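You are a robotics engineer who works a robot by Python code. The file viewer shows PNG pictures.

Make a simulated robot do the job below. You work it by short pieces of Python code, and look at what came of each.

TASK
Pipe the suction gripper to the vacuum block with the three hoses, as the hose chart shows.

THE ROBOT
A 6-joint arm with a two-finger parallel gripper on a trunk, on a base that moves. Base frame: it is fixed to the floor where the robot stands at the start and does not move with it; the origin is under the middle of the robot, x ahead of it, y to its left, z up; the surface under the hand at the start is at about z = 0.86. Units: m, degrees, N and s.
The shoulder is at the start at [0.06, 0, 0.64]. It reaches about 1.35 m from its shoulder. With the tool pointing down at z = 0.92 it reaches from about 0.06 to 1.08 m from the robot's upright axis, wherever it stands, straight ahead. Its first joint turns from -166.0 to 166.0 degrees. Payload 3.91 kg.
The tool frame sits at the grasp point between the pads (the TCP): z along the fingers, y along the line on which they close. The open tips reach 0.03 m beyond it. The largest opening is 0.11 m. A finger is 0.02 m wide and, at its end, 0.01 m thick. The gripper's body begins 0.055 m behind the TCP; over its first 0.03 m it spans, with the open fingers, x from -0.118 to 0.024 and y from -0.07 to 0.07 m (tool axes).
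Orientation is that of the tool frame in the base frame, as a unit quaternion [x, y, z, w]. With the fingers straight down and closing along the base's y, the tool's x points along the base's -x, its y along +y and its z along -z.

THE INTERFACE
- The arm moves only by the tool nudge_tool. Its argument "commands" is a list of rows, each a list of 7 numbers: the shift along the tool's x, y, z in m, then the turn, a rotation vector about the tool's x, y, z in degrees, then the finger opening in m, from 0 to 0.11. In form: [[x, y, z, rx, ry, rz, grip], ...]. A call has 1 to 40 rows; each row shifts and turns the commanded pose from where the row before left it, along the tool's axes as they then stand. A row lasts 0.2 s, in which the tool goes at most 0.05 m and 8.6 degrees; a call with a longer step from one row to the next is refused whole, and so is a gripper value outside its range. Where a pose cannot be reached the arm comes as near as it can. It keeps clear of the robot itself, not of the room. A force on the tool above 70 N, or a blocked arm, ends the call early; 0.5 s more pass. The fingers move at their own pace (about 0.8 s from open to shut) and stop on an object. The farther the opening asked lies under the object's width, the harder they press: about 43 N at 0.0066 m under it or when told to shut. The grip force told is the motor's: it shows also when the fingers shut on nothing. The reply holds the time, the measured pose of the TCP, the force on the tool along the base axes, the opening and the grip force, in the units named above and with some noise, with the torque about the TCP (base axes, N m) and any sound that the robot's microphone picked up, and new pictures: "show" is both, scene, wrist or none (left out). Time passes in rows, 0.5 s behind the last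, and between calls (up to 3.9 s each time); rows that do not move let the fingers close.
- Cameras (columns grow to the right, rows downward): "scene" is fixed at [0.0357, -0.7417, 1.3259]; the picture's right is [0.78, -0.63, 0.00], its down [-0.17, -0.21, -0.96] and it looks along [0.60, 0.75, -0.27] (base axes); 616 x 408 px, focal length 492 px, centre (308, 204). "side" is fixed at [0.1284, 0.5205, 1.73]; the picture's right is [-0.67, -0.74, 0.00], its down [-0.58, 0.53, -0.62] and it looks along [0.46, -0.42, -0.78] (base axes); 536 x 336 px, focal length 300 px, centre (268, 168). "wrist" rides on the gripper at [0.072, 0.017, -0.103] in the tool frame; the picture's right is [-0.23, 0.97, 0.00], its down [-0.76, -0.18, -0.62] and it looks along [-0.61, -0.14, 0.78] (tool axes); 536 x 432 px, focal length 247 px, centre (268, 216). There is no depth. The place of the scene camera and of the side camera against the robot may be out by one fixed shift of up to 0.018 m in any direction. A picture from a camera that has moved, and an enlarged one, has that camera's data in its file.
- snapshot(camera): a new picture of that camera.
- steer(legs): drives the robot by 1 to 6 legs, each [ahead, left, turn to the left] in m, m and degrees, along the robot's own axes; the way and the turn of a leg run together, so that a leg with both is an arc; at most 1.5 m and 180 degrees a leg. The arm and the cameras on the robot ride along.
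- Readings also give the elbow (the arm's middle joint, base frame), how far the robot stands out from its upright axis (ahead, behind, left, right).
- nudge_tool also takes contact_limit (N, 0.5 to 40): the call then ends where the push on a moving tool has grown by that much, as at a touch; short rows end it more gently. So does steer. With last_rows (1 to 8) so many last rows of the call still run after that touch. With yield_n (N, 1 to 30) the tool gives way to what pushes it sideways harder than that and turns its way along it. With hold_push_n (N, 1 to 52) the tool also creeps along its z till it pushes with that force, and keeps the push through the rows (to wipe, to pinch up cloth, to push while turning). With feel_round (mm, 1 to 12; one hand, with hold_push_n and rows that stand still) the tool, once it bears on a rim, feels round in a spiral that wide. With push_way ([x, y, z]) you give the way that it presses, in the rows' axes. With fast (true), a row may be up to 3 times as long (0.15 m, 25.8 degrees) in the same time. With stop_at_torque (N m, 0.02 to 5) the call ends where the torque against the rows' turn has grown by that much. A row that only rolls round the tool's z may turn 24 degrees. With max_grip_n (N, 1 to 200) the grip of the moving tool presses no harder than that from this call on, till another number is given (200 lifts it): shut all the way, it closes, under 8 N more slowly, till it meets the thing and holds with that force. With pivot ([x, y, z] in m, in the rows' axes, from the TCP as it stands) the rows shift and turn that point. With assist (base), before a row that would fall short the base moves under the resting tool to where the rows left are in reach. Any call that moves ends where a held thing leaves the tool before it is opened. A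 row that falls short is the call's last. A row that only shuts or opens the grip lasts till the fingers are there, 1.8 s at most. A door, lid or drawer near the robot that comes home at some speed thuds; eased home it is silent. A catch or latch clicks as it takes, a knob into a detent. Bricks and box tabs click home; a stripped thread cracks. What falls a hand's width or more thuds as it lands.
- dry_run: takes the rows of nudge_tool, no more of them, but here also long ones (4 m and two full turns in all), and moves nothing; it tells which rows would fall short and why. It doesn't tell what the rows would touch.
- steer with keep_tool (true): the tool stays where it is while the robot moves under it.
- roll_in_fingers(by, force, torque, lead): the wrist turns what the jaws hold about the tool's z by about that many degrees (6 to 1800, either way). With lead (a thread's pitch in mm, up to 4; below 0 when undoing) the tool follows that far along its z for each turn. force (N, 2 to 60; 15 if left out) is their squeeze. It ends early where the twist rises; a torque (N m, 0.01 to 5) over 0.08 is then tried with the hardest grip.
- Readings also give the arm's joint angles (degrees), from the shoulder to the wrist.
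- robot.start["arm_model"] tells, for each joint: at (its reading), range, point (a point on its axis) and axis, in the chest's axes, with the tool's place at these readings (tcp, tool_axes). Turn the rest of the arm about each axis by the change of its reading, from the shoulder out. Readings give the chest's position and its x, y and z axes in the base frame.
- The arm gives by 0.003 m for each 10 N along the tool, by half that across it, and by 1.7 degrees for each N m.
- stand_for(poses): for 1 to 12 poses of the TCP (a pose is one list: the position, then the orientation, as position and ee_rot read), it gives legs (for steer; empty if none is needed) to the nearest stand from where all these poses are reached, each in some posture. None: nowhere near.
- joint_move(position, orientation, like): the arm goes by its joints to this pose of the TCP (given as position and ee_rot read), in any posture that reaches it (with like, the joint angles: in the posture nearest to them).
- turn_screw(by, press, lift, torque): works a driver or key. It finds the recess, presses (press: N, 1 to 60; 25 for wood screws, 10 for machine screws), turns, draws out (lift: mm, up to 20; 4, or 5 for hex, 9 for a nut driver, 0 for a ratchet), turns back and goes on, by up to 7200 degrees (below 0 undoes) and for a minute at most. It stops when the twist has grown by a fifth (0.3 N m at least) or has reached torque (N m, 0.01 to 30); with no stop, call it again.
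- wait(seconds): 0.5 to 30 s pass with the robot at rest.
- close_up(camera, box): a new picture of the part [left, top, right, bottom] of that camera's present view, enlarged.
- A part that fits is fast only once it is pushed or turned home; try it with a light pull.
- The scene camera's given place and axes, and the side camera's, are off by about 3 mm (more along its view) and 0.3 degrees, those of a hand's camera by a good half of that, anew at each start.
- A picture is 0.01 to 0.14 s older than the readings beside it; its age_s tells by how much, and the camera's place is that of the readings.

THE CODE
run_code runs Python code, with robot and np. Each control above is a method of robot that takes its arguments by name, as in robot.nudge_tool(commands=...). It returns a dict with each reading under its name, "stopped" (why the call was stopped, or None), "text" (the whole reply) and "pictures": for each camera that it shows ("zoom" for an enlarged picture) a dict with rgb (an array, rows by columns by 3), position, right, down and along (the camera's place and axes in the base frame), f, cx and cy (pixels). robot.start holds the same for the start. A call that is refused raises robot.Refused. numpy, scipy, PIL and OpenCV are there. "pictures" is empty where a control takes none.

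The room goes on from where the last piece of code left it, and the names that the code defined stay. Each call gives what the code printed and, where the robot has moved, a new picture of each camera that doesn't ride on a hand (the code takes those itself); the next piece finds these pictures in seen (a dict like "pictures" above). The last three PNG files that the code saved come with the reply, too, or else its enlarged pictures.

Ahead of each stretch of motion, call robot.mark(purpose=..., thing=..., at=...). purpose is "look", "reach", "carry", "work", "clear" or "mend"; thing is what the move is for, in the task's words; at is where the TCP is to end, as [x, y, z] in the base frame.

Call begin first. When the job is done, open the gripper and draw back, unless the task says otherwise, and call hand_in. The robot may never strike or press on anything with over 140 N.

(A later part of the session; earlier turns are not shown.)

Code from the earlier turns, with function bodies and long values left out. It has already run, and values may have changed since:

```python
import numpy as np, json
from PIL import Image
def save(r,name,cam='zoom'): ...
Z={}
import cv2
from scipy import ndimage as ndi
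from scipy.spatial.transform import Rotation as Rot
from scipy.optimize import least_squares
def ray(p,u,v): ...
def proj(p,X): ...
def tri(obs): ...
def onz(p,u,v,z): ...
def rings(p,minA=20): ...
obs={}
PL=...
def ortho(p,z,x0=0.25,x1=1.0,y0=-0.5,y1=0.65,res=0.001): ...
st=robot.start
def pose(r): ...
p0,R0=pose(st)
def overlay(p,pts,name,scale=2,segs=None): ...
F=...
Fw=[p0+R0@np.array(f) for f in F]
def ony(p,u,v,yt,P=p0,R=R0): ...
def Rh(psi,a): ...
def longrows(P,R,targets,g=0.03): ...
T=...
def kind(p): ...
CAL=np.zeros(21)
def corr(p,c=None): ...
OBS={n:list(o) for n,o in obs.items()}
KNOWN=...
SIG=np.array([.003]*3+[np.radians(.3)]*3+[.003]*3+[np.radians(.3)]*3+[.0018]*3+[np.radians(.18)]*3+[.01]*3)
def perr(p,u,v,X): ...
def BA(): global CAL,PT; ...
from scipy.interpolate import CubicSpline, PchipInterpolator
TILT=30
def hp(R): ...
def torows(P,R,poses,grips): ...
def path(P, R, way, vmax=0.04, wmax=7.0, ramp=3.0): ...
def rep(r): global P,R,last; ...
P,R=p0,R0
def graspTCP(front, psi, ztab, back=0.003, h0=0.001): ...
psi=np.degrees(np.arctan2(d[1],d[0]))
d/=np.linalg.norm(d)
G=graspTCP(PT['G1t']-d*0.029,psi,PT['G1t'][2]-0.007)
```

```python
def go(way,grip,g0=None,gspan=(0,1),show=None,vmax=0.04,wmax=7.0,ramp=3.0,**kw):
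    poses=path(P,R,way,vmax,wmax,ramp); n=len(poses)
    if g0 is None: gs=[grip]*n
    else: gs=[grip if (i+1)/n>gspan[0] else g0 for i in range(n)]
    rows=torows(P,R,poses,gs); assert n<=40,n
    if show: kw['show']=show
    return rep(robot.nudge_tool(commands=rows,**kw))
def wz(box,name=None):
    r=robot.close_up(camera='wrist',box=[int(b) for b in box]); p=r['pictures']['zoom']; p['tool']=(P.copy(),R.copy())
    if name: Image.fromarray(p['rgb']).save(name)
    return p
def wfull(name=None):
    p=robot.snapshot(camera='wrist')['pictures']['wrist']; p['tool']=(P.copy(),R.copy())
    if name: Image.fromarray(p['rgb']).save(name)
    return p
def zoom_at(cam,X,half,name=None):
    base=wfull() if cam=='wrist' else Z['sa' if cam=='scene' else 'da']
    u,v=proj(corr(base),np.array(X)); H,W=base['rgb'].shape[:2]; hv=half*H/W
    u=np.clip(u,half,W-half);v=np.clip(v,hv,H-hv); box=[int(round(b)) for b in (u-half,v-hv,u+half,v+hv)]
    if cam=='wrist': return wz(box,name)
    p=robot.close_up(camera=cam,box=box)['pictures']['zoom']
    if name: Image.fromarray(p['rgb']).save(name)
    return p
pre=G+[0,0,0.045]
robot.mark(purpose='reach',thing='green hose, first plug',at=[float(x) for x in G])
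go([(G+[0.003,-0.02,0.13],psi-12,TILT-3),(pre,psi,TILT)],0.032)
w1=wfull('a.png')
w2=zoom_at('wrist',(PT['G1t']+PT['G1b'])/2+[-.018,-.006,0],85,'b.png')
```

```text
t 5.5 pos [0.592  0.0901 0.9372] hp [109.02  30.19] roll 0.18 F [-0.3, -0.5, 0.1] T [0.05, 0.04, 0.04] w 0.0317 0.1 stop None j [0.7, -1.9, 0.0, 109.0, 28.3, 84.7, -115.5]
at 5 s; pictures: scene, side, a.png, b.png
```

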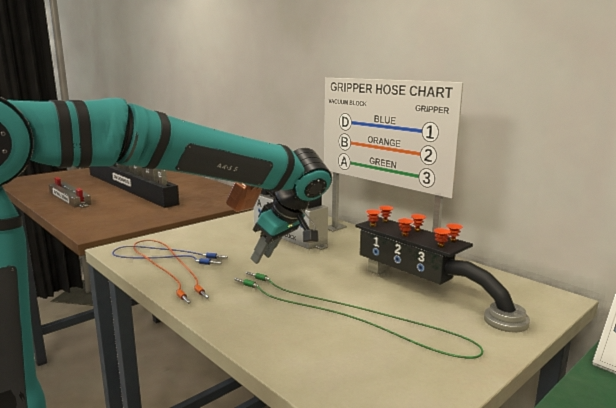

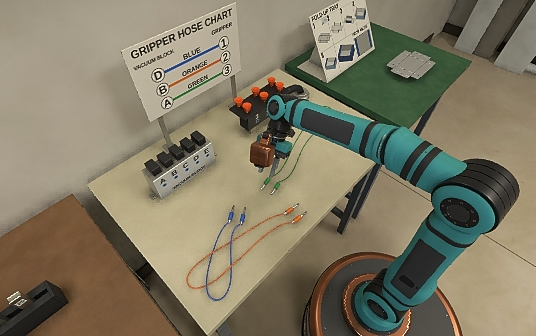

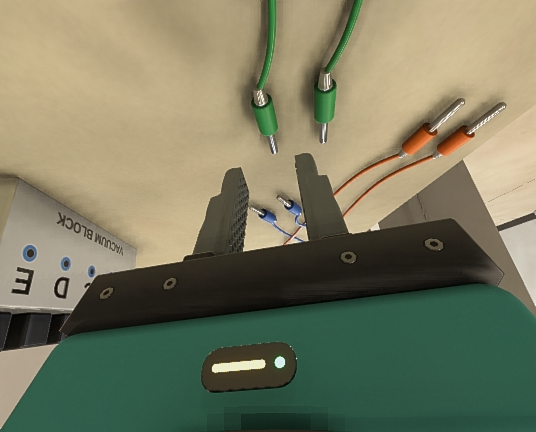

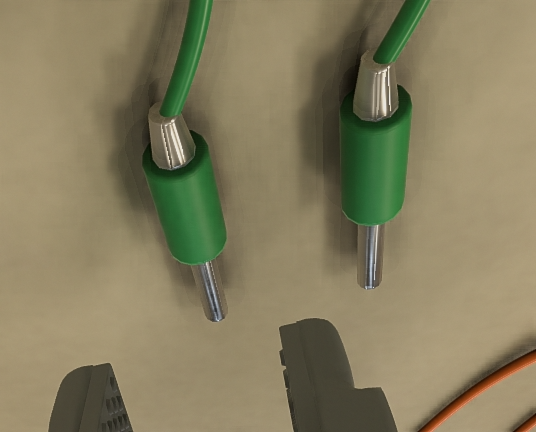

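```python
DIM=dict(pin=0.029,sl=0.027,cone=0.009,r=0.007,rp=0.003)
def circ(c,d,r,n=48):
    d=d/np.linalg.norm(d);a=np.cross(d,[0,0,1.]);a/=np.linalg.norm(a);b=np.cross(d,a);t=np.linspace(0,2*np.pi,n,endpoint=False)
    return c+r*(np.outer(np.cos(t),a)+np.outer(np.sin(t),b))
def sph(c,r):
    g=np.random.RandomState(0).randn(300,3);return c+r*g/np.linalg.norm(g,axis=1)[:,None]
def plugparts(front,d,D=None):
    D=D or DIM
    return [np.vstack([circ(front,d,D['r']),circ(front-d*D['sl'],d,D['r'])]),np.vstack([circ(front,d,D['rp']),sph(front+d*(D['pin']-D['rp']),D['rp'])])]
def draw(p,parts,name,pts=(),scale=2):
    im=cv2.resize(p['rgb'],None,fx=scale,fy=scale,interpolation=cv2.INTER_CUBIC).copy();q=corr(p)
    for part in parts:
        uv=(proj(q,part)*scale-.5); h=cv2.convexHull((uv*16).astype(np.int32)); cv2.polylines(im,[h],True,(255,0,255),1,cv2.LINE_AA,4)
    for X in pts:
        u,v=proj(q,np.array(X))*scale-.5; cv2.circle(im,(int(u*16),int(v*16)),32,(255,255,0),-1,cv2.LINE_AA,4)
    Image.fromarray(im).save(name)
def fingers(w): return [P+R@np.array([x,s*w/2,.03]) for s in(1,-1) for x in(-.01,.01)]
parts=[]
for n in('G1','G2'):
    d=PT[n+'t']-PT[n+'b'];d/=np.linalg.norm(d);parts+=plugparts(PT[n+'t']-d*.029,d)
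draw(w2,parts,'a.png',fingers(0.0317))
s2=zoom_at('scene',P+[0,0,-.045],40); draw(s2,parts,'b.png',fingers(0.0317))
w3=wz([0,220,130,325],'x.png'); print(rings(w3))
w4=wz([390,80,520,185]); draw(w4,[],'c.png',[PT[k] for k in('O1t','O1b','O2t','O2b')])
```

```text
[(np.float64(122.22), np.float64(136.59), 3083, 1900), (np.float64(270.2), np.float64(180.06), 1797, 1102), (np.float64(376.51), np.float64(211.52), 1148, 714), (np.float64(456.62), np.float64(215.31), 26, 26)]
at 5 s; pictures: b.png, x.png, c.png
```

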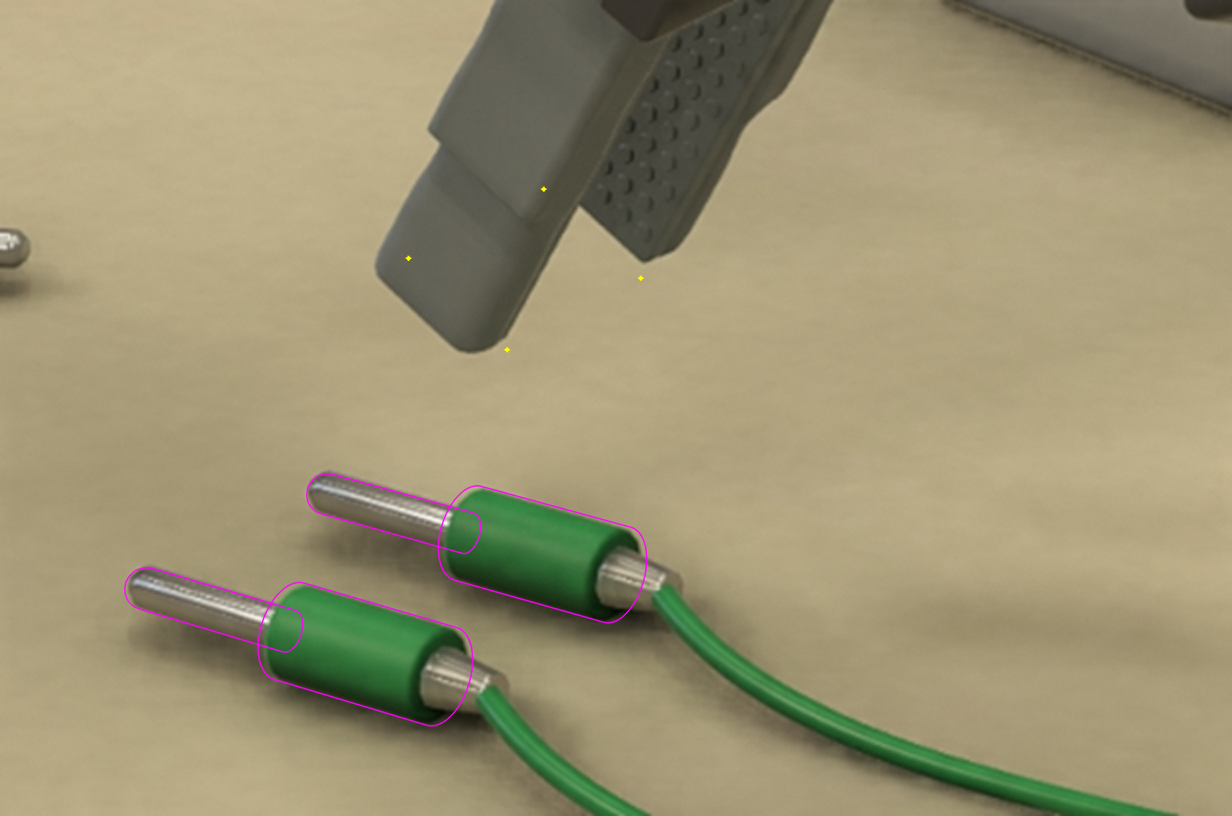

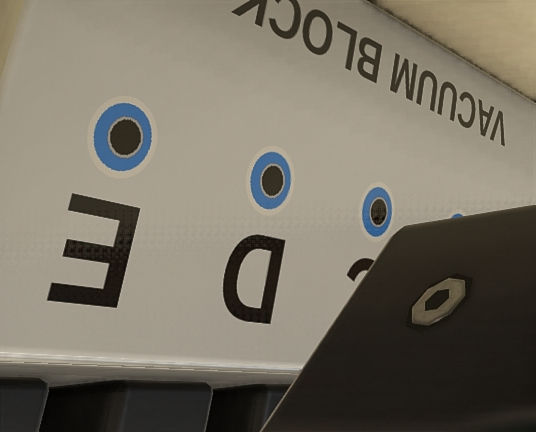

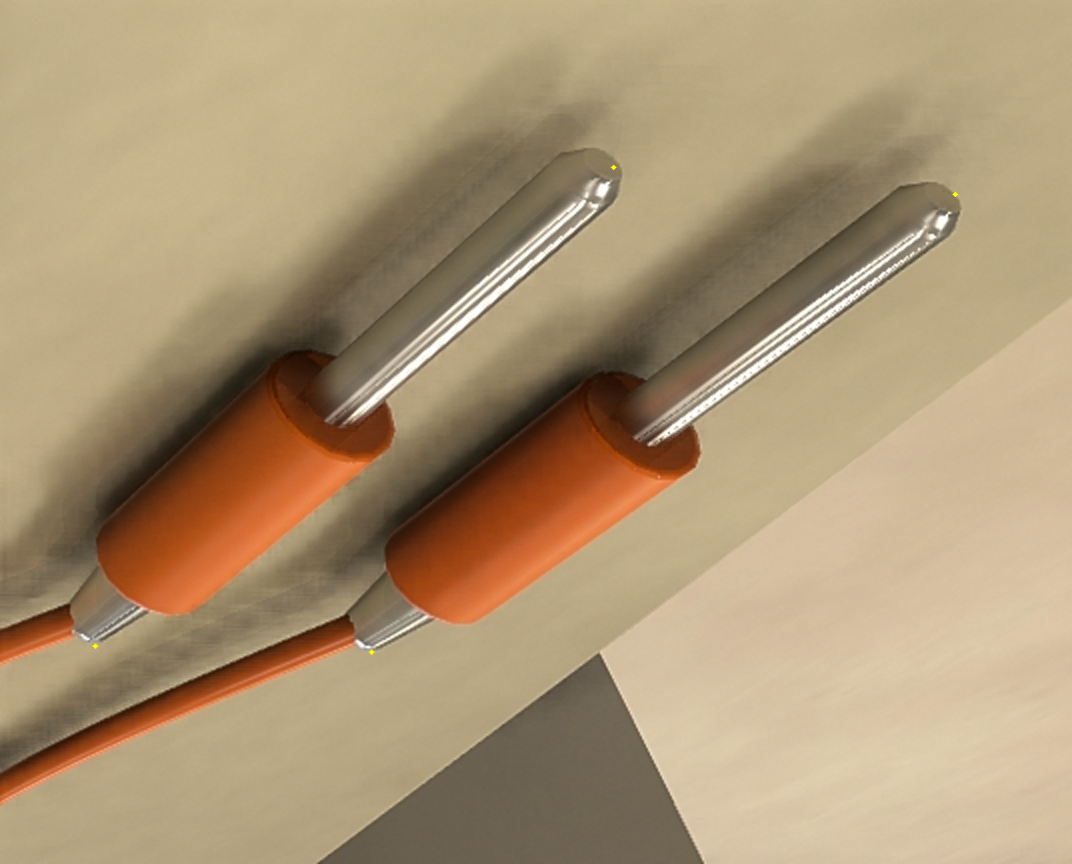

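View /workdir/runs/start0/a.png

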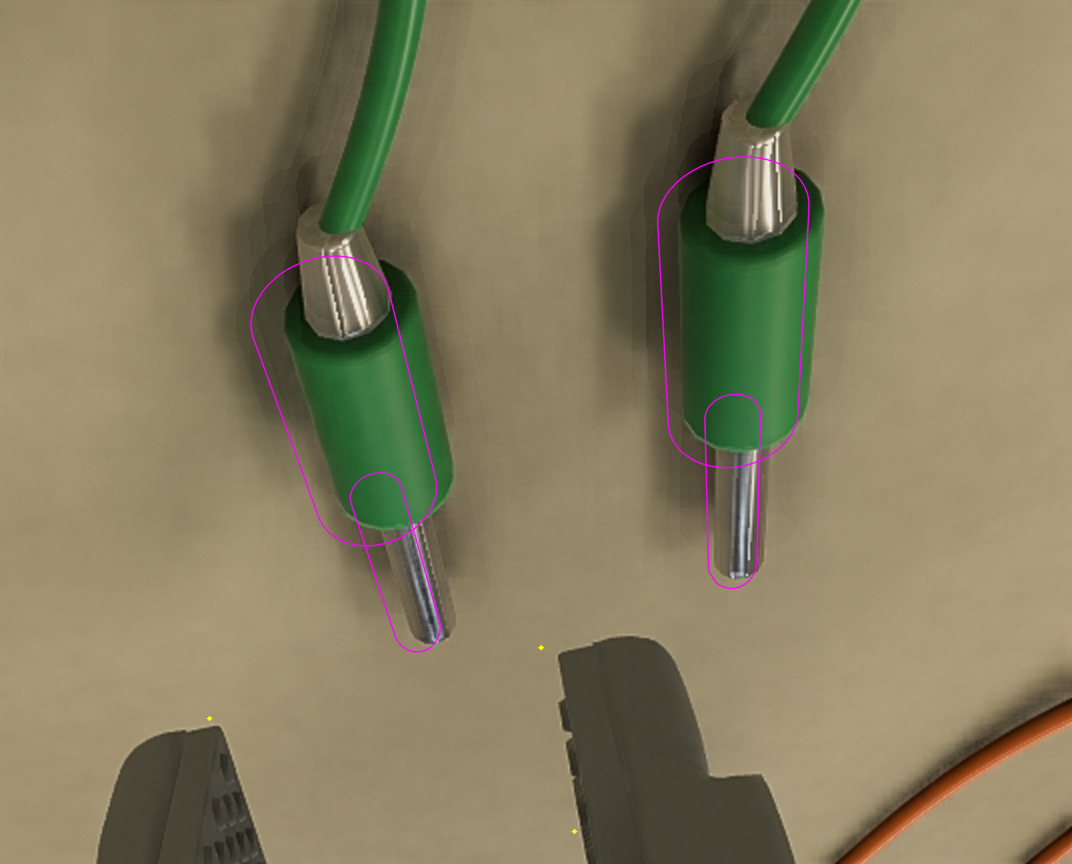

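```python
def ringfit(p,u,v,rad=60):
    # sub-pixel centre of the blue ring near (u,v)
    im=p['rgb'].astype(float); s=im[...,2]-im[...,0]
    m=s>25; l,n=ndi.label(m); best=None
    for i in range(1,n+1):
        mm=ndi.binary_fill_holes(l==i); ys,xs=np.nonzero(mm)
        if mm.sum()>30:
            dd=np.hypot(xs.mean()-u,ys.mean()-v)
            if best is None or dd<best[0]: best=(dd,xs.mean()+.5,ys.mean()+.5)
    return best[1:]
for n,uv in zip('EDC',[(122,136),(270,180),(376,211)]): OBS[n].append((w3,*ringfit(w3,*uv)))
OBS['G1t'].append((w2,431/2,634/2));OBS['G1b'].append((w2,332/2,226/2))
OBS['G2t'].append((w2,739/2,568/2));OBS['G2b'].append((w2,760/2,120/2))
OBS['O1t'].append((w4,606/2,172/2));OBS['O2t'].append((w4,945/2,205/2))
KNOWN=[(p,u,v,X+[0,0,.0007],s) for p,u,v,X,s in KNOWN]
KNOWN+=[(w2,220/2,726/2,P+R@[.01,-.0165,.0293],.0005),(w2,558/2,655/2,P+R@[.01,.0165,.0293],.0005),(s2,645/2,262/2,P+R@[.01,-.0165,.0293],.001)]
BA()
DIM.update(pin=0.030,sl=0.025)
parts=[]
for n in('G1','G2'):
    d=PT[n+'t']-PT[n+'b'];d/=np.linalg.norm(d);parts+=plugparts(PT[n+'t']-d*.030,d)
draw(w2,parts,'a.png',fingers(0.0317));draw(s2,parts,'b.png',fingers(0.0317))
```

```text
cost 20.896915569278907 n 157
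cal/sig [-0.15 -1.2   0.08 -0.84 -0.69 -0.66 -0.1   1.05 -0.05 -0.13  0.32  0.56
  1.59 -0.25 -2.86  0.72  0.85 -0.14 -0.82 -0.49  0.1 ]
A [0.7723 0.3876 0.9187] [0.001  0.0013 0.0008]
B [0.7754 0.3426 0.9188] [0.0009 0.0012 0.0008]
C [0.7781 0.2976 0.9188] [0.0008 0.0011 0.0007]
D [0.7812 0.2526 0.9188] [0.0007 0.001  0.0007]
E [0.7842 0.2077 0.9188] [0.0007 0.0009 0.0007]
1 [ 0.801  -0.0423  0.9189] [0.0007 0.0007 0.001 ]
2 [ 0.8049 -0.1023  0.919 ] [0.0007 0.0007 0.001 ]
3 [ 0.8091 -0.1621  0.919 ] [0.0008 0.0007 0.0011]
G1t [0.5718 0.1419 0.866 ] [0.0006 0.0009 0.0009]
G1b [0.5928 0.0792 0.8665] [0.0005 0.0008 0.001 ]
G2t [0.5333 0.129  0.8661] [0.0007 0.0009 0.0009]
G2b [0.5546 0.0665 0.8664] [0.0006 0.0009 0.0009]
B1t [0.5867 0.2499 0.866 ] [0.0009 0.0012 0.001 ]
B1b [0.5443 0.3006 0.8675] [0.0009 0.0012 0.001 ]
B2t [0.5554 0.2254 0.8665] [0.0009 0.0011 0.001 ]
B2b [0.5138 0.2757 0.8674] [0.0009 0.0012 0.001 ]
O1t [0.4439 0.0834 0.8667] [0.0008 0.0009 0.0008]
O1b [0.4477 0.1487 0.8686] [0.0009 0.0011 0.001 ]
O2t [0.4046 0.0861 0.8662] [0.0009 0.0009 0.0008]
O2b [0.4087 0.1517 0.8681] [0.0009 0.0011 0.001 ]
at 5 s; pictures: a.png, b.png
```

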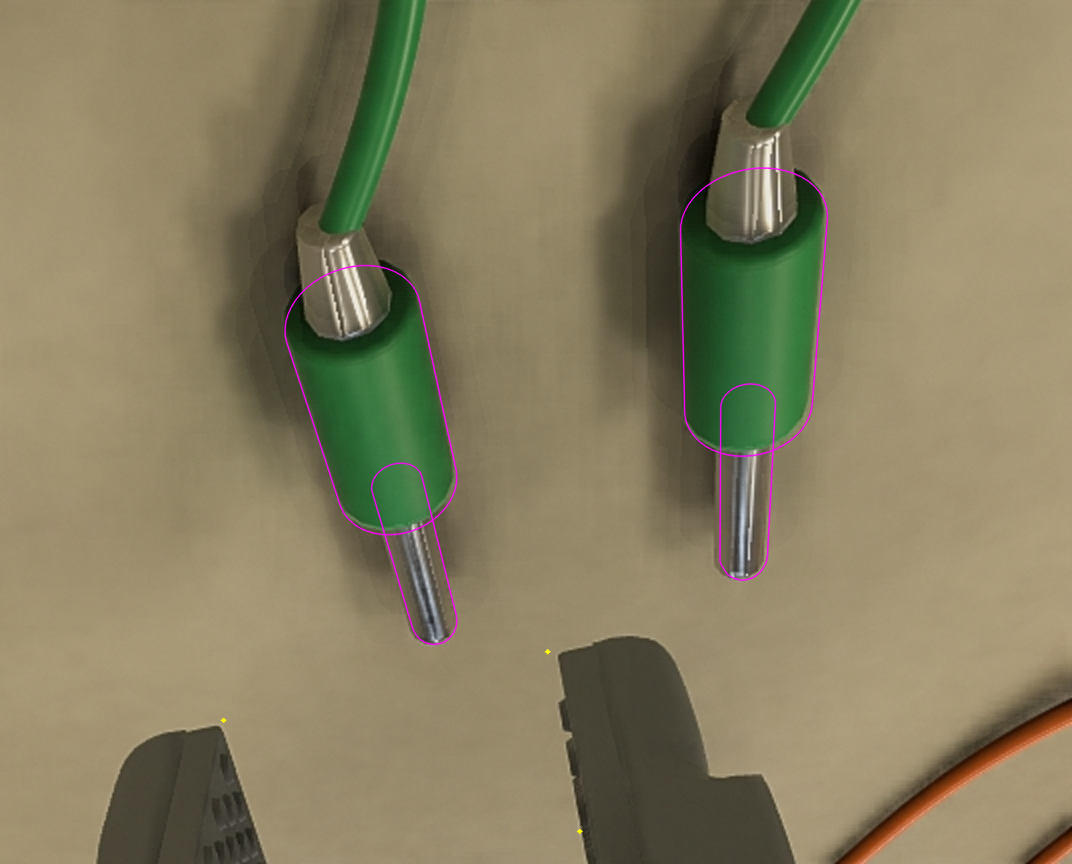

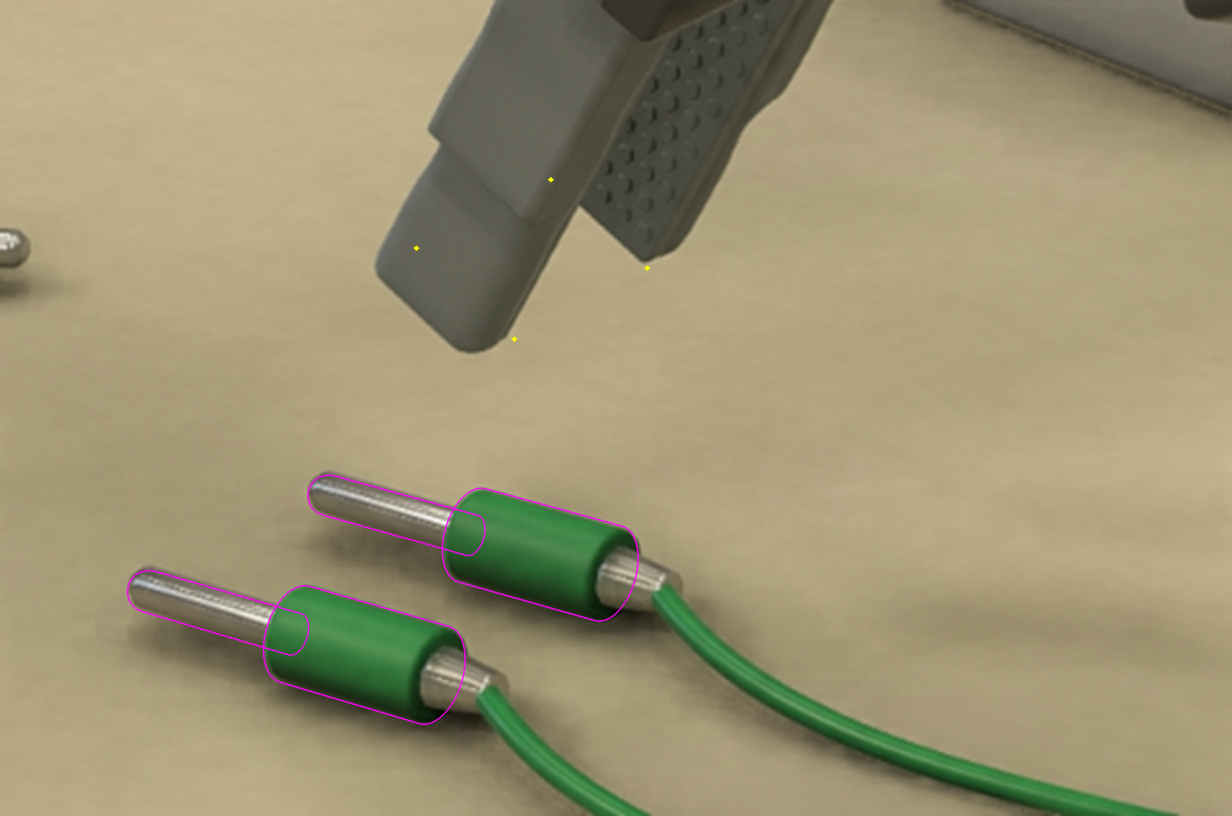

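```python
ZT=0.859
d=PT['G1t']-PT['G1b'];psi=np.degrees(np.arctan2(d[1],d[0]));d/=np.linalg.norm(d)
G=graspTCP(PT['G1t']-d*0.030,psi,ZT,back=0.0025,h0=0.001);print(psi,G)
go([(G,psi,TILT)],0.032,vmax=0.005,ramp=3,contact_limit=4)
parts=plugparts(PT['G1t']-d*.030,d)
s3=zoom_at('scene',P+[0,0.01,-.02],35); draw(s3,parts,'a.png',fingers(0.0317))
w5=zoom_at('wrist',P+R@[0,0,.025],70); draw(w5,parts,'b.png',fingers(0.0317))
```

```text
108.52990103221956 [0.5897 0.0886 0.891 ]
t 8.3 pos [0.5881 0.0888 0.8916] hp [108.86  29.82] roll -0.05 F [0.1, 0.0, 0.4] T [-0.02, -0.02, -0.02] w 0.0317 0.1 stop None j [0.9, -1.3, 0.0, 113.2, 28.4, 80.0, -117.6]
at 8 s; pictures: scene, side, a.png, b.png
```

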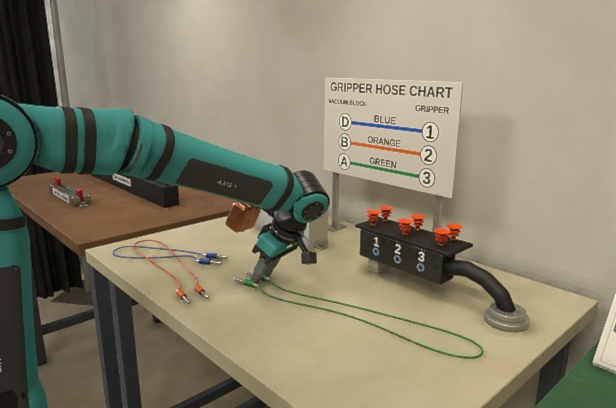

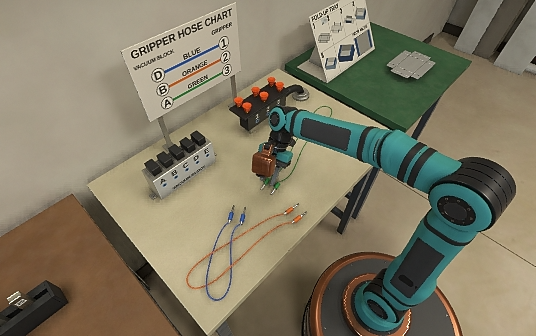

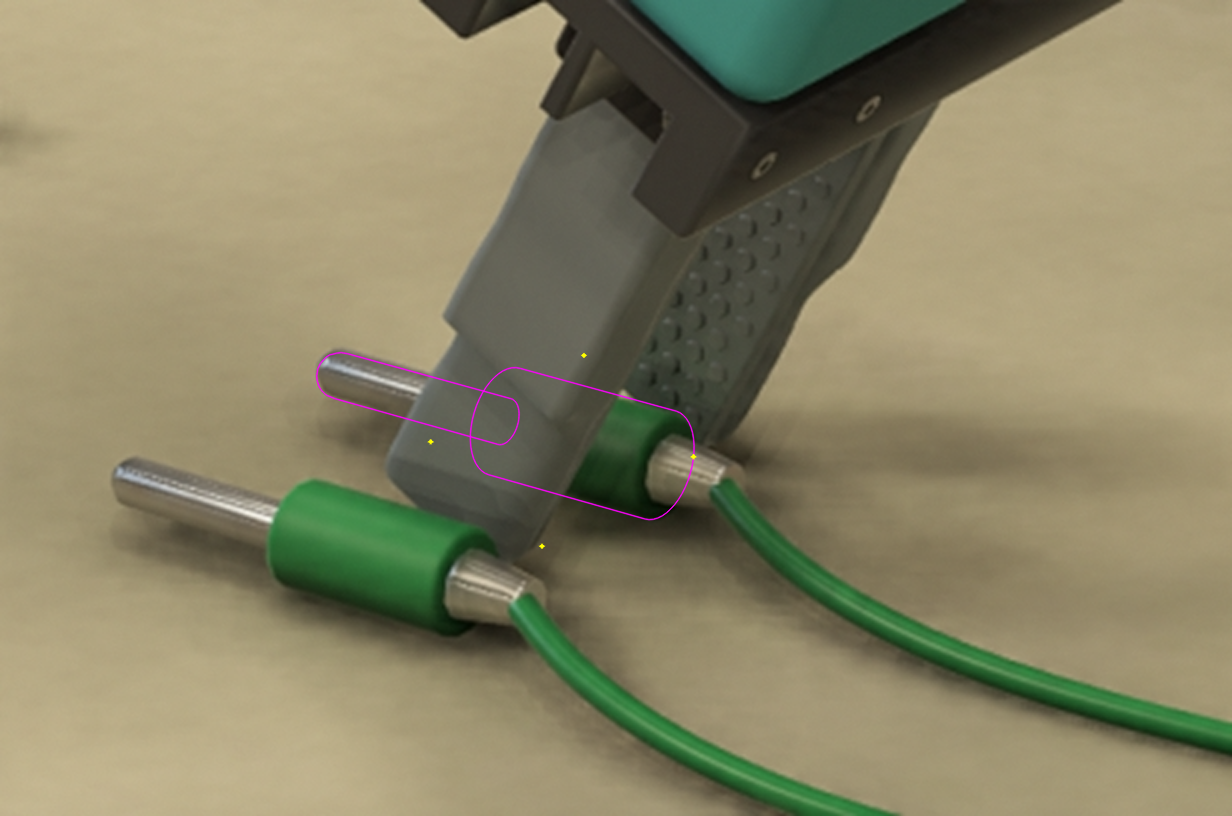

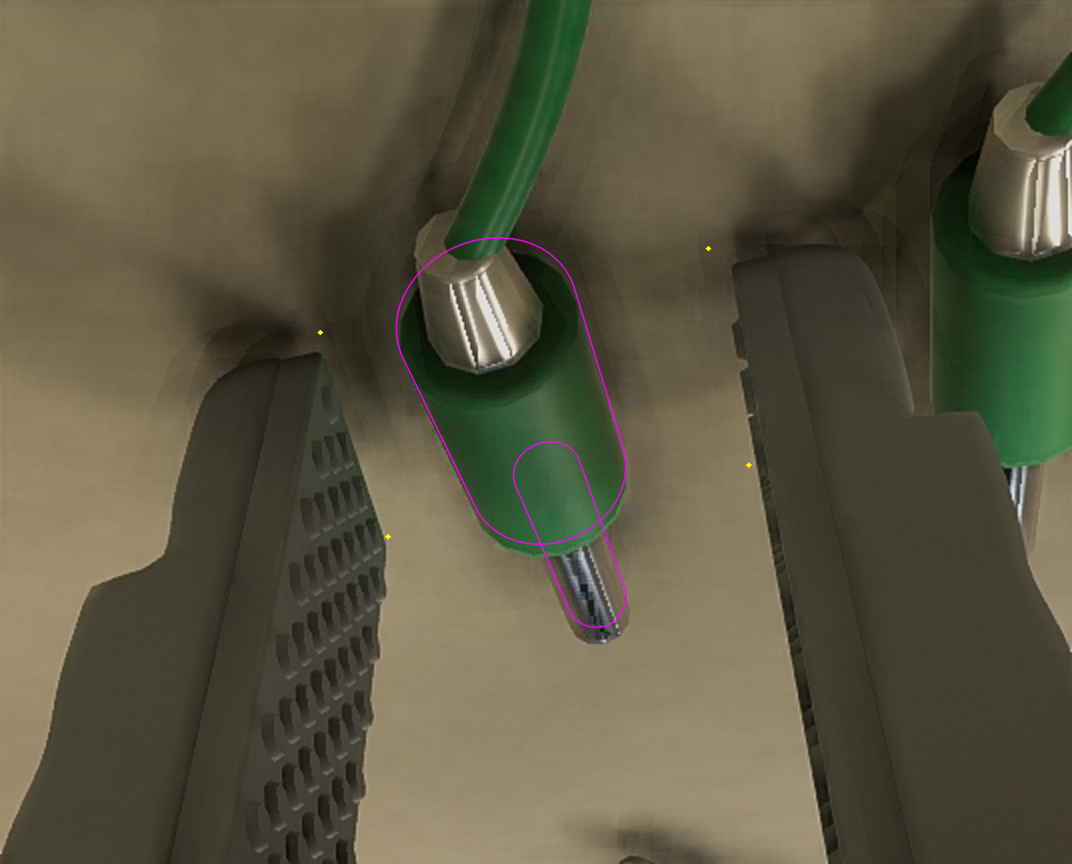

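```python
A=[]
for i in range(8):
    r=robot.snapshot(camera='wrist'); p=r['pictures']['wrist']
    print({k:v for k,v in r.items() if k not in('pictures','text')} if i==0 else '',p['position'],p['along'],p['right'])
print(w5['position'],w5['along'],P+R@[.072,.017,-.103])
print(r['text'])
```

```text
{'stopped': None, 'taken': ''} [ 0.6082 -0.0242  0.9464] [-0.1594  0.9124 -0.377 ] [-0.9857 -0.1259  0.1121]
 [ 0.6082 -0.0242  0.9464] [-0.1594  0.9124 -0.377 ] [-0.9857 -0.1259  0.1121]
 [ 0.6082 -0.0242  0.9464] [-0.1594  0.9124 -0.377 ] [-0.9857 -0.1259  0.1121]
 [ 0.6082 -0.0242  0.9464] [-0.1594  0.9124 -0.377 ] [-0.9857 -0.1259  0.1121]
 [ 0.6082 -0.0242  0.9464] [-0.1594  0.9124 -0.377 ] [-0.9857 -0.1259  0.1121]
 [ 0.6082 -0.0242  0.9464] [-0.1594  0.9124 -0.377 ] [-0.9857 -0.1259  0.1121]
 [ 0.6082 -0.0242  0.9464] [-0.1594  0.9124 -0.377 ] [-0.9857 -0.1259  0.1121]
 [ 0.6082 -0.0242  0.9464] [-0.1594  0.9124 -0.377 ] [-0.9857 -0.1259  0.1121]
[ 0.6082 -0.0242  0.9464] [-0.1594  0.9124 -0.377 ] [ 0.6087 -0.0243  0.9451]
taken
at 8 s; pictures: none, as the robot has not moved
```

```python
for p in (Z['w'],w2,w5):
    Pp,Rp=p['tool']; C=np.stack([p['right'],p['down'],p['along']],1)
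    print(Rp.T@(p['position']-Pp),(Rp.T@C).T.ravel())
print(last['text'])
```

```text
[ 0.0727  0.0154 -0.1029] [-0.2268  0.9739 -0.0035 -0.7612 -0.1795 -0.6231 -0.6075 -0.1386  0.7822]
[ 0.0715  0.0162 -0.1018] [-0.2242  0.9745 -0.0015 -0.7624 -0.1764 -0.6227 -0.6071 -0.1385  0.7826]
[ 0.0712  0.0175 -0.104 ] [-0.2292  0.9734  0.0012 -0.7615 -0.1786 -0.6231 -0.6063 -0.1437  0.7821]
t: 8.3
position: [0.5881, 0.0888, 0.8916]
ee_rot: [0.786, -0.562, -0.209, -0.15]
wrist_force: [0.1, 0.0, 0.4]
wrist_torque: [-0.02, -0.02, -0.02]
width: 0.0317
grip_force: 0.1
joint angles: [0.9, -1.3, 0.0, 113.2, 28.4, 80.0, -117.6]
elbow: [0.0896, 0.0005, 1.2341]
joints allow a turn about the tool's z of: [290.0, -50.0]
robot x, y, heading: [-0.0022, 0.0013, -0.0]
stands out: [0.678, 0.305, 0.305, 0.305]
chest position: [0.0607, -0.0008, 0.639]
chest axes: [[1.0, 0.0, -0.0029], [0.0, 1.0, 0.0], [0.0029, 0.0, 1.0]]
at 8 s; pictures: none, as the robot has not moved
```

```python
def Cmat(p):
    C=np.stack([p['right'],p['down'],p['along']],1); return Rot.from_matrix(C).as_matrix()
OFF=np.mean([p['tool'][1].T@(p['position']-p['tool'][0]) for p in (Z['w'],w2,w5)],0)
ROFF=Rot.from_matrix([p['tool'][1].T@Cmat(p) for p in (Z['w'],w2,w5)]).mean().as_matrix()
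def campose(p):
    Rr=Cmat(p)@ROFF.T; return p['position']-Rr@OFF,Rr
def rel(a,b): return a[1].T@(b[0]-a[0]),Rot.from_matrix(a[1].T@b[1]).as_rotvec(degrees=True)
print('cmd',rel(w2['tool'],(G,Rh(psi,30))));print('meas',rel(w2['tool'],w5['tool']));print('cam',rel(campose(w2),campose(w5)))
print('cmd',rel((p0,R0),(pre,Rh(109.1497,30))));print('meas',rel((p0,R0),w2['tool']));print('cam',rel(campose(Z['w']),campose(w2)))
print(campose(w5)[0],hp(campose(w5)[1]))
```

```text
cmd (array([0.0238, 0.0025, 0.0396]), array([0.4013, 0.1942, 0.3284]))
meas (array([0.0229, 0.004 , 0.0394]), array([0.2815, 0.3774, 0.0213]))
cam (array([0.0226, 0.0046, 0.0373]), array([0.4386, 0.3823, 0.3124]))
cmd (array([0.0256, 0.1607, 0.3149]), array([ -28.5623,  -20.3696, -106.2934]))
meas (array([0.025 , 0.1614, 0.3153]), array([ -28.8277,  -20.354 , -106.0787]))
cam (array([0.0247, 0.1622, 0.3165]), array([ -28.7634,  -20.228 , -106.2321]))
[0.5875 0.0885 0.8928] (np.float64(108.66186603796484), np.float64(29.794741305200407))
at 8 s; pictures: none, as the robot has not moved
```

```python
def fixw(p):
    Pp,Rp=p['tool']; C=Rp@ROFF; p['position']=Pp+Rp@OFF; p['right'],p['down'],p['along']=C[:,0],C[:,1],C[:,2]; return p
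for p in [Z[k] for k in ['w','wg','wv','wp']]+[w1,w2,w3,w4,w5]: fixw(p)
_wz,_wf=wz,wfull
def wz(box,name=None): return fixw(_wz(box,name))
def wfull(name=None): return fixw(_wf(name))
OBS['G1t'].append((w5,600/2,628/2));OBS['G1b'].append((w5,461/2,243/2))
KNOWN+=[(w5,320/2,353/2,P+R@[.01,-.0165,.0293],.0005),(w5,733/2,266/2,P+R@[.01,.0165,.0293],.0005)]
BA()
def rel_rows(dw,n,g):
    v=R.T@np.array(dw)/n; return [[float(v[0]),float(v[1]),float(v[2]),0,0,0,g] for _ in range(n)]
rep(robot.nudge_tool(commands=rel_rows([0.0004,0,-0.0006],1,0.032)+[[0,0,0,0,0,0,0.0]]))
w6=zoom_at('wrist',P+R@[0,0,.025],50); draw(w6,[],'b.png',fingers(0.014))
s4=zoom_at('scene',P+[0,0.01,-.02],35); draw(s4,parts,'a.png',fingers(0.014))
```

```text
cost 15.917914611983312 n 165
cal/sig [-0.22 -0.72  0.36 -1.09 -0.44 -0.85 -0.01  0.58 -0.31 -0.05  0.44  0.71
  1.55 -0.48 -2.25  0.2   0.71 -0.15 -0.76 -0.45  0.16]
A [0.7729 0.3875 0.918 ] [0.001  0.0013 0.0008]
B [0.7759 0.3424 0.9181] [0.0008 0.0012 0.0008]
C [0.7786 0.2974 0.9182] [0.0007 0.0011 0.0007]
D [0.7816 0.2525 0.9182] [0.0007 0.001  0.0007]
E [0.7847 0.2076 0.9182] [0.0007 0.0009 0.0007]
1 [ 0.8013 -0.042   0.9186] [0.0007 0.0007 0.0009]
2 [ 0.8053 -0.1019  0.9187] [0.0007 0.0007 0.001 ]
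3 [ 0.8095 -0.1617  0.9187] [0.0008 0.0007 0.0011]
G1t [0.5723 0.1419 0.8661] [0.0005 0.0009 0.0008]
G1b [0.5931 0.0792 0.8665] [0.0005 0.0008 0.0009]
G2t [0.5336 0.129  0.8662] [0.0006 0.0009 0.0008]
G2b [0.5548 0.0665 0.8665] [0.0006 0.0008 0.0009]
B1t [0.5871 0.2498 0.8658] [0.0009 0.0012 0.001 ]
B1b [0.5447 0.3003 0.8674] [0.0009 0.0012 0.001 ]
B2t [0.5558 0.2252 0.8664] [0.0009 0.0011 0.001 ]
B2b [0.5141 0.2755 0.8673] [0.0009 0.0012 0.001 ]
O1t [0.4442 0.0835 0.8671] [0.0008 0.0009 0.0008]
O1b [0.4481 0.1486 0.8688] [0.0009 0.0011 0.001 ]
O2t [0.4049 0.0862 0.8666] [0.0009 0.0009 0.0008]
O2b [0.4091 0.1517 0.8683] [0.0009 0.0011 0.001 ]
t 9.0 pos [0.5881 0.0892 0.8915] hp [108.59  29.99] roll -0.43 F [-0.6, -0.3, 0.0] T [0.02, 0.0, 0.01] w 0.0121 42.8 stop None j [1.0, -1.4, 0.0, 113.4, 28.8, 79.8, -117.9]
at 9 s; pictures: scene, side, b.png, a.png
```

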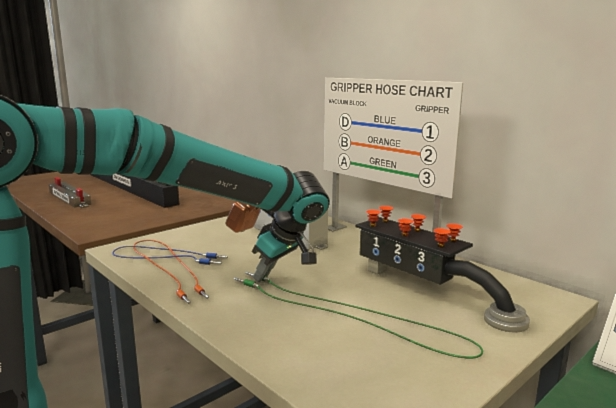

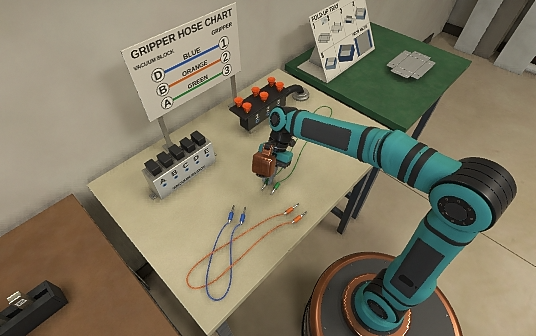

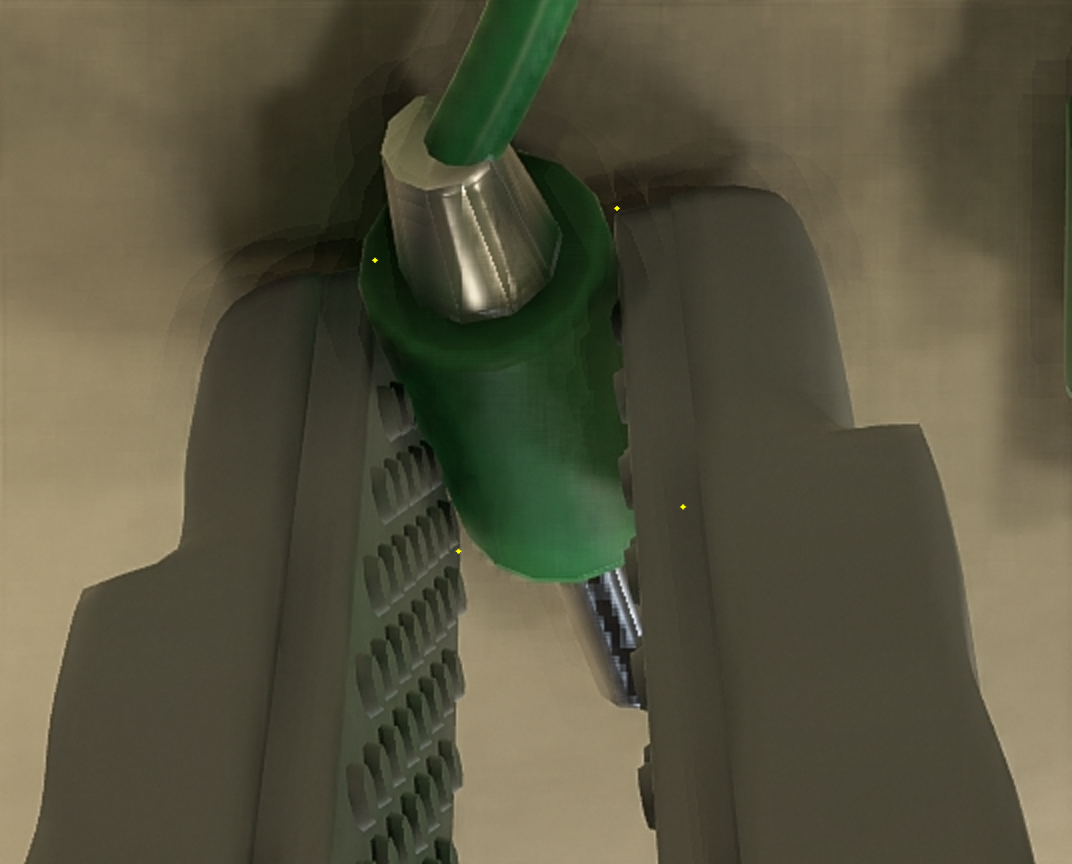

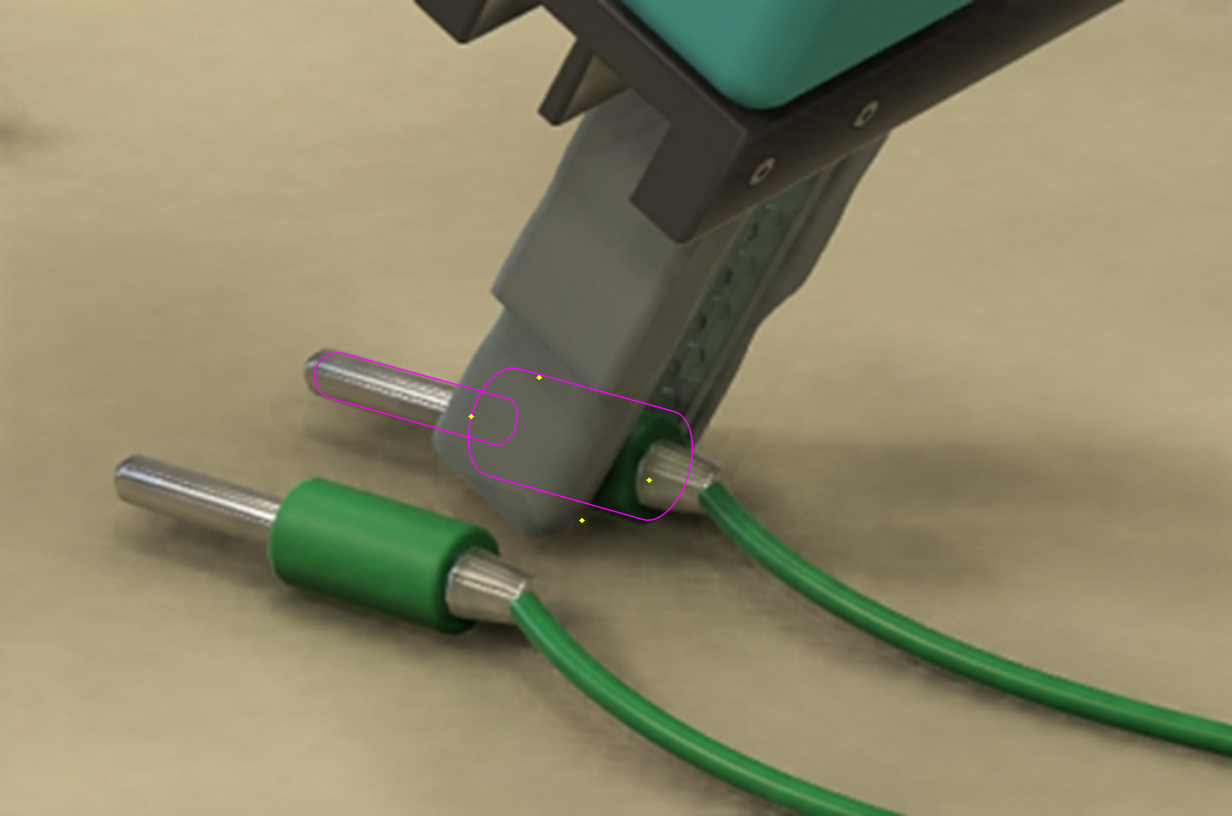

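```python
def line_normal(names):
    X=np.array([PT[n] for n in names]); v=X[0]-X[-1]; return np.degrees(np.arctan2(v[1],v[0]))-90
print(line_normal('ABCDE'),line_normal('123'))
PSI=3.85; NV=np.array([np.cos(np.radians(PSI)),np.sin(np.radians(PSI)),0]); LV=np.array([-NV[1],NV[0],0])
RI=Rh(PSI,TILT)
tipT=R.T@(PT['G1t']-P); print(tipT); tipT[1]=0
def preins(port,gap): return PT[port]-NV*gap-RI@tipT
Q=preins('3',0.015); print(Q)
robot.mark(purpose='carry',thing='green hose, first plug to gripper port 3',at=[float(x) for x in preins('3',-0.03)])
go([(P+[0.004,-0.004,0.04],105,TILT),((0.645,-0.03,0.985),62,TILT),(Q+[-0.035,0.01,0.012],12,TILT),(Q,PSI,TILT)],0.0,vmax=0.03,wmax=6.5)
def look(port,names=('a.png','b.png','c.png'),hw=45):
    tip=P+R@tipT; dd=R@dirT; parts=plugparts(tip-dd*.03,dd); mid=(tip+PT[port])/2
    s=zoom_at('scene',mid,hw*0.7); draw(s,parts,names[0],[PT[port]])
    w=zoom_at('wrist',P+R@(tipT-dirT*.02),hw+5); draw(w,parts,names[1],[PT[port]])
    dv=zoom_at('side',mid,hw*0.6); draw(dv,parts,names[2],[PT[port]])
    return s,w,dv
dirT=np.array([-np.cos(np.radians(TILT)),0,np.sin(np.radians(TILT))])
s5,w7,d5=look('3')
```

```text
3.7475301344359906 3.906300804154583
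[-0.0349 -0.0016  0.0496]
[ 0.7396 -0.1664  0.9441]
t 13.8 pos [ 0.7418 -0.1673  0.9451] hp [ 3.92 29.8 ] roll 0.02 F [0.2, -0.4, -0.6] T [-0.04, 0.02, 0.05] w 0.012 42.7 stop None j [16.7, 1.6, 0.0, 104.3, 14.0, 46.5, -27.9]
at 14 s; pictures: scene, side, a.png, b.png, c.png
```

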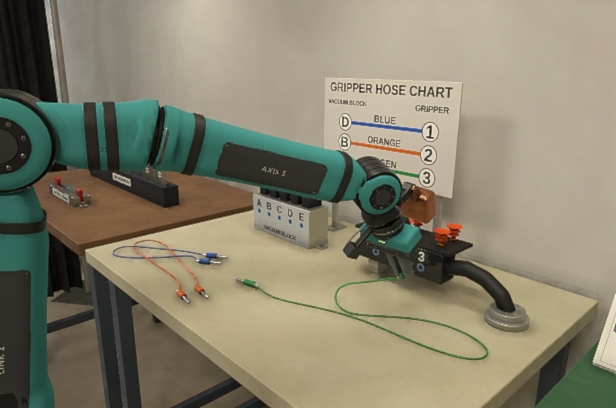

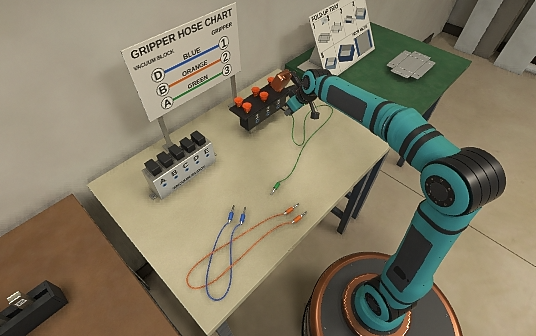

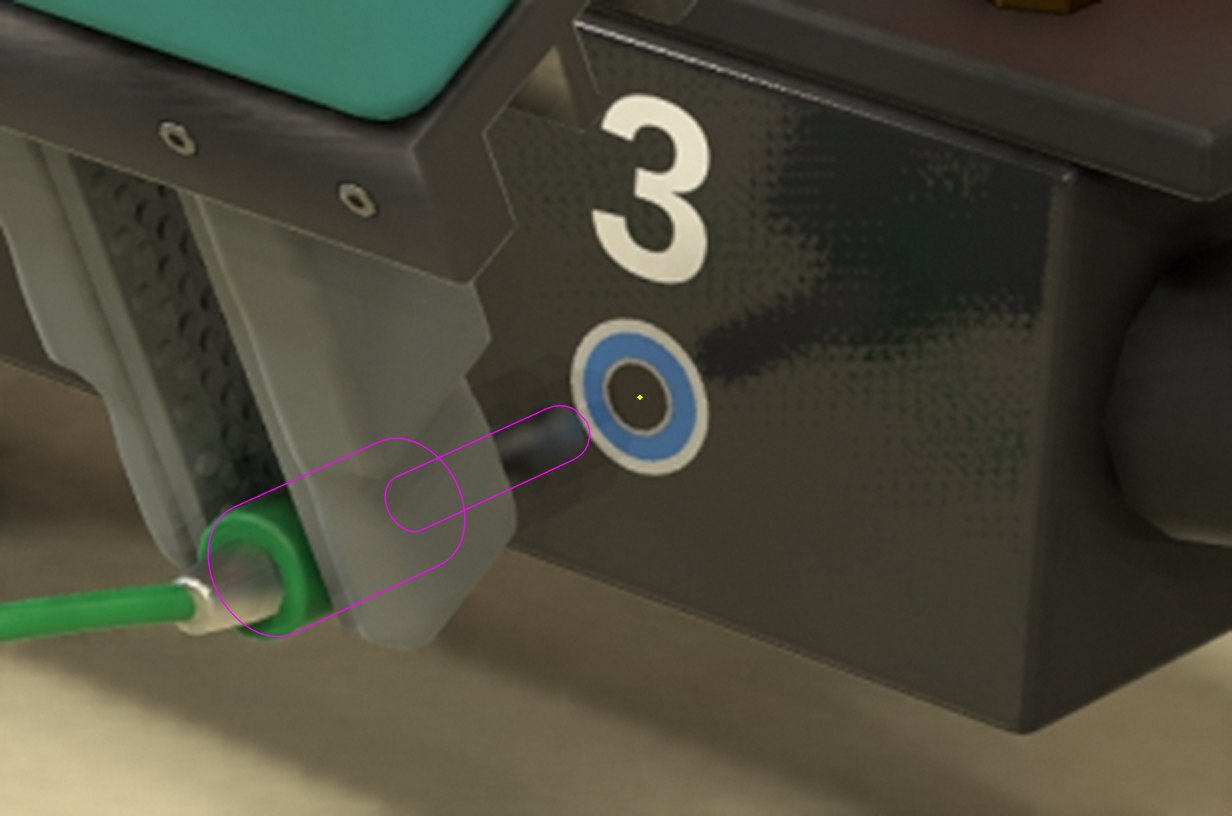

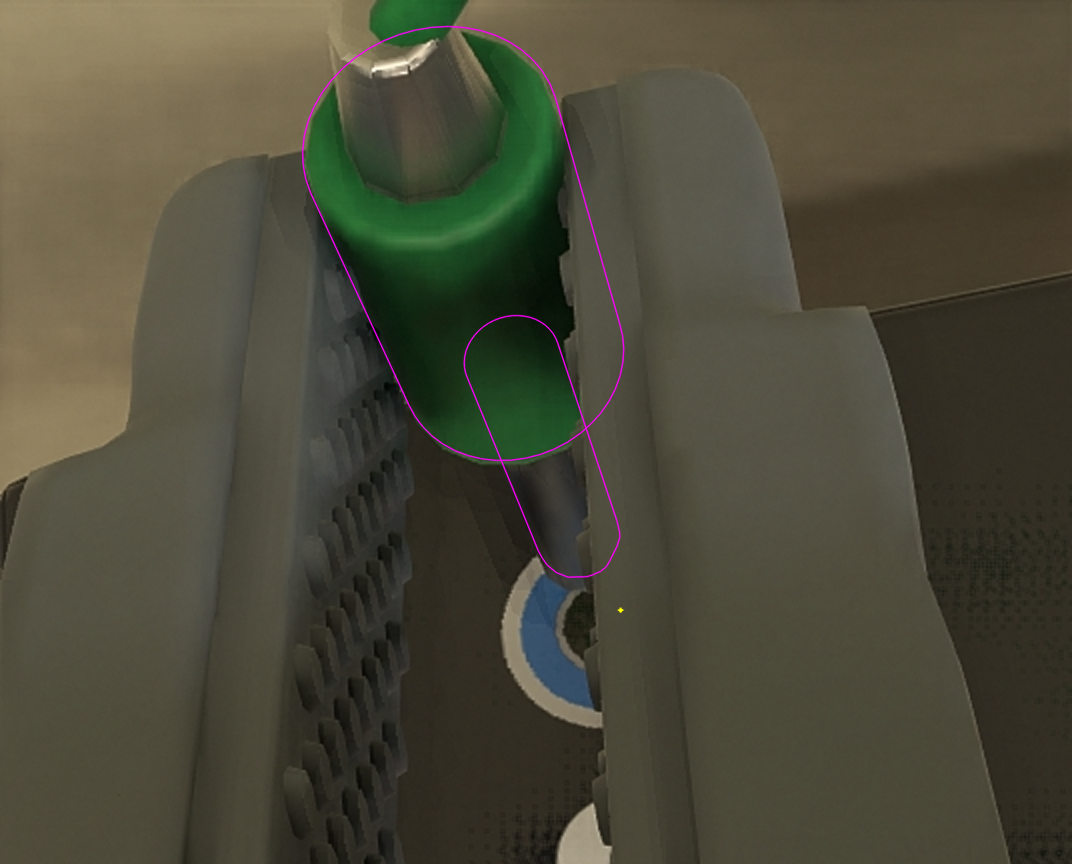

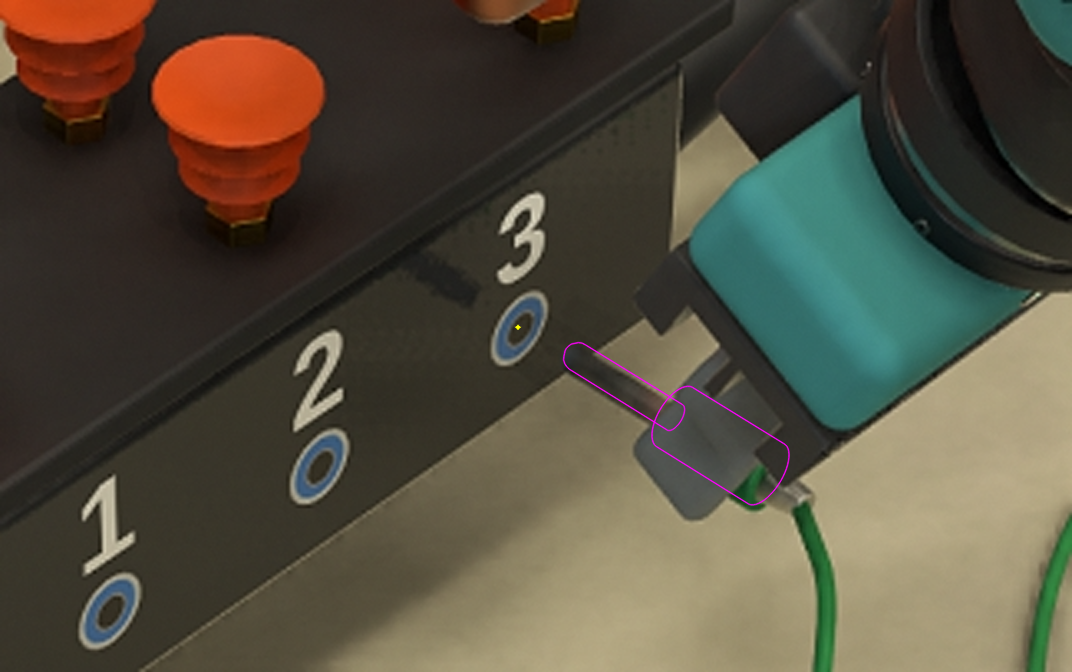

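```python
def along(steps,g=0.0,corr_=(0,0,0),ncorr=3):
    rows=[]
    for i,s in enumerate(steps):
        v=R.T@(NV*s+(np.array(corr_)/ncorr if i<ncorr else 0)); rows.append([float(v[0]),float(v[1]),float(v[2]),0,0,0,g])
    return rows
def depth(port):
    e=P+R@tipT-PT[port]; return np.round(np.array([e@NV,e@LV,e[2]])*1000,1)
print(depth('3'))
robot.mark(purpose='work',thing='green hose, plug into gripper port 3',at=[float(x) for x in preins('3',-0.03)])
rep(robot.nudge_tool(commands=along([.002,.003,.003,.0025]+[.0015]*22,corr_=-0.0004*LV+[0,0,-0.0002]),contact_limit=6))
print(depth('3'))
s5,w7,d5=look('3')
```

```text
[-13.   -1.    0.8]
t 18.5 pos [ 0.7728 -0.165   0.9455] hp [ 3.92 29.8 ] roll 0.02 F [-1.9, 0.6, 0.2] T [0.0, 0.06, -0.01] w 0.012 42.3 stop stopped in row 21: the force on the tool changed by as much as was asked; the commanded pose now lies on the row's line, as far along as the tool got j [15.7, 4.4, 0.0, 101.1, 13.3, 46.8, -26.5]
   ["stopped in row 21: the force on the tool changed by as much as was asked; the commanded pose now lies on the row's line, as far along as the tool got"]
[18.1 -0.8  1.2]
at 19 s; pictures: scene, side, a.png, b.png, c.png
```

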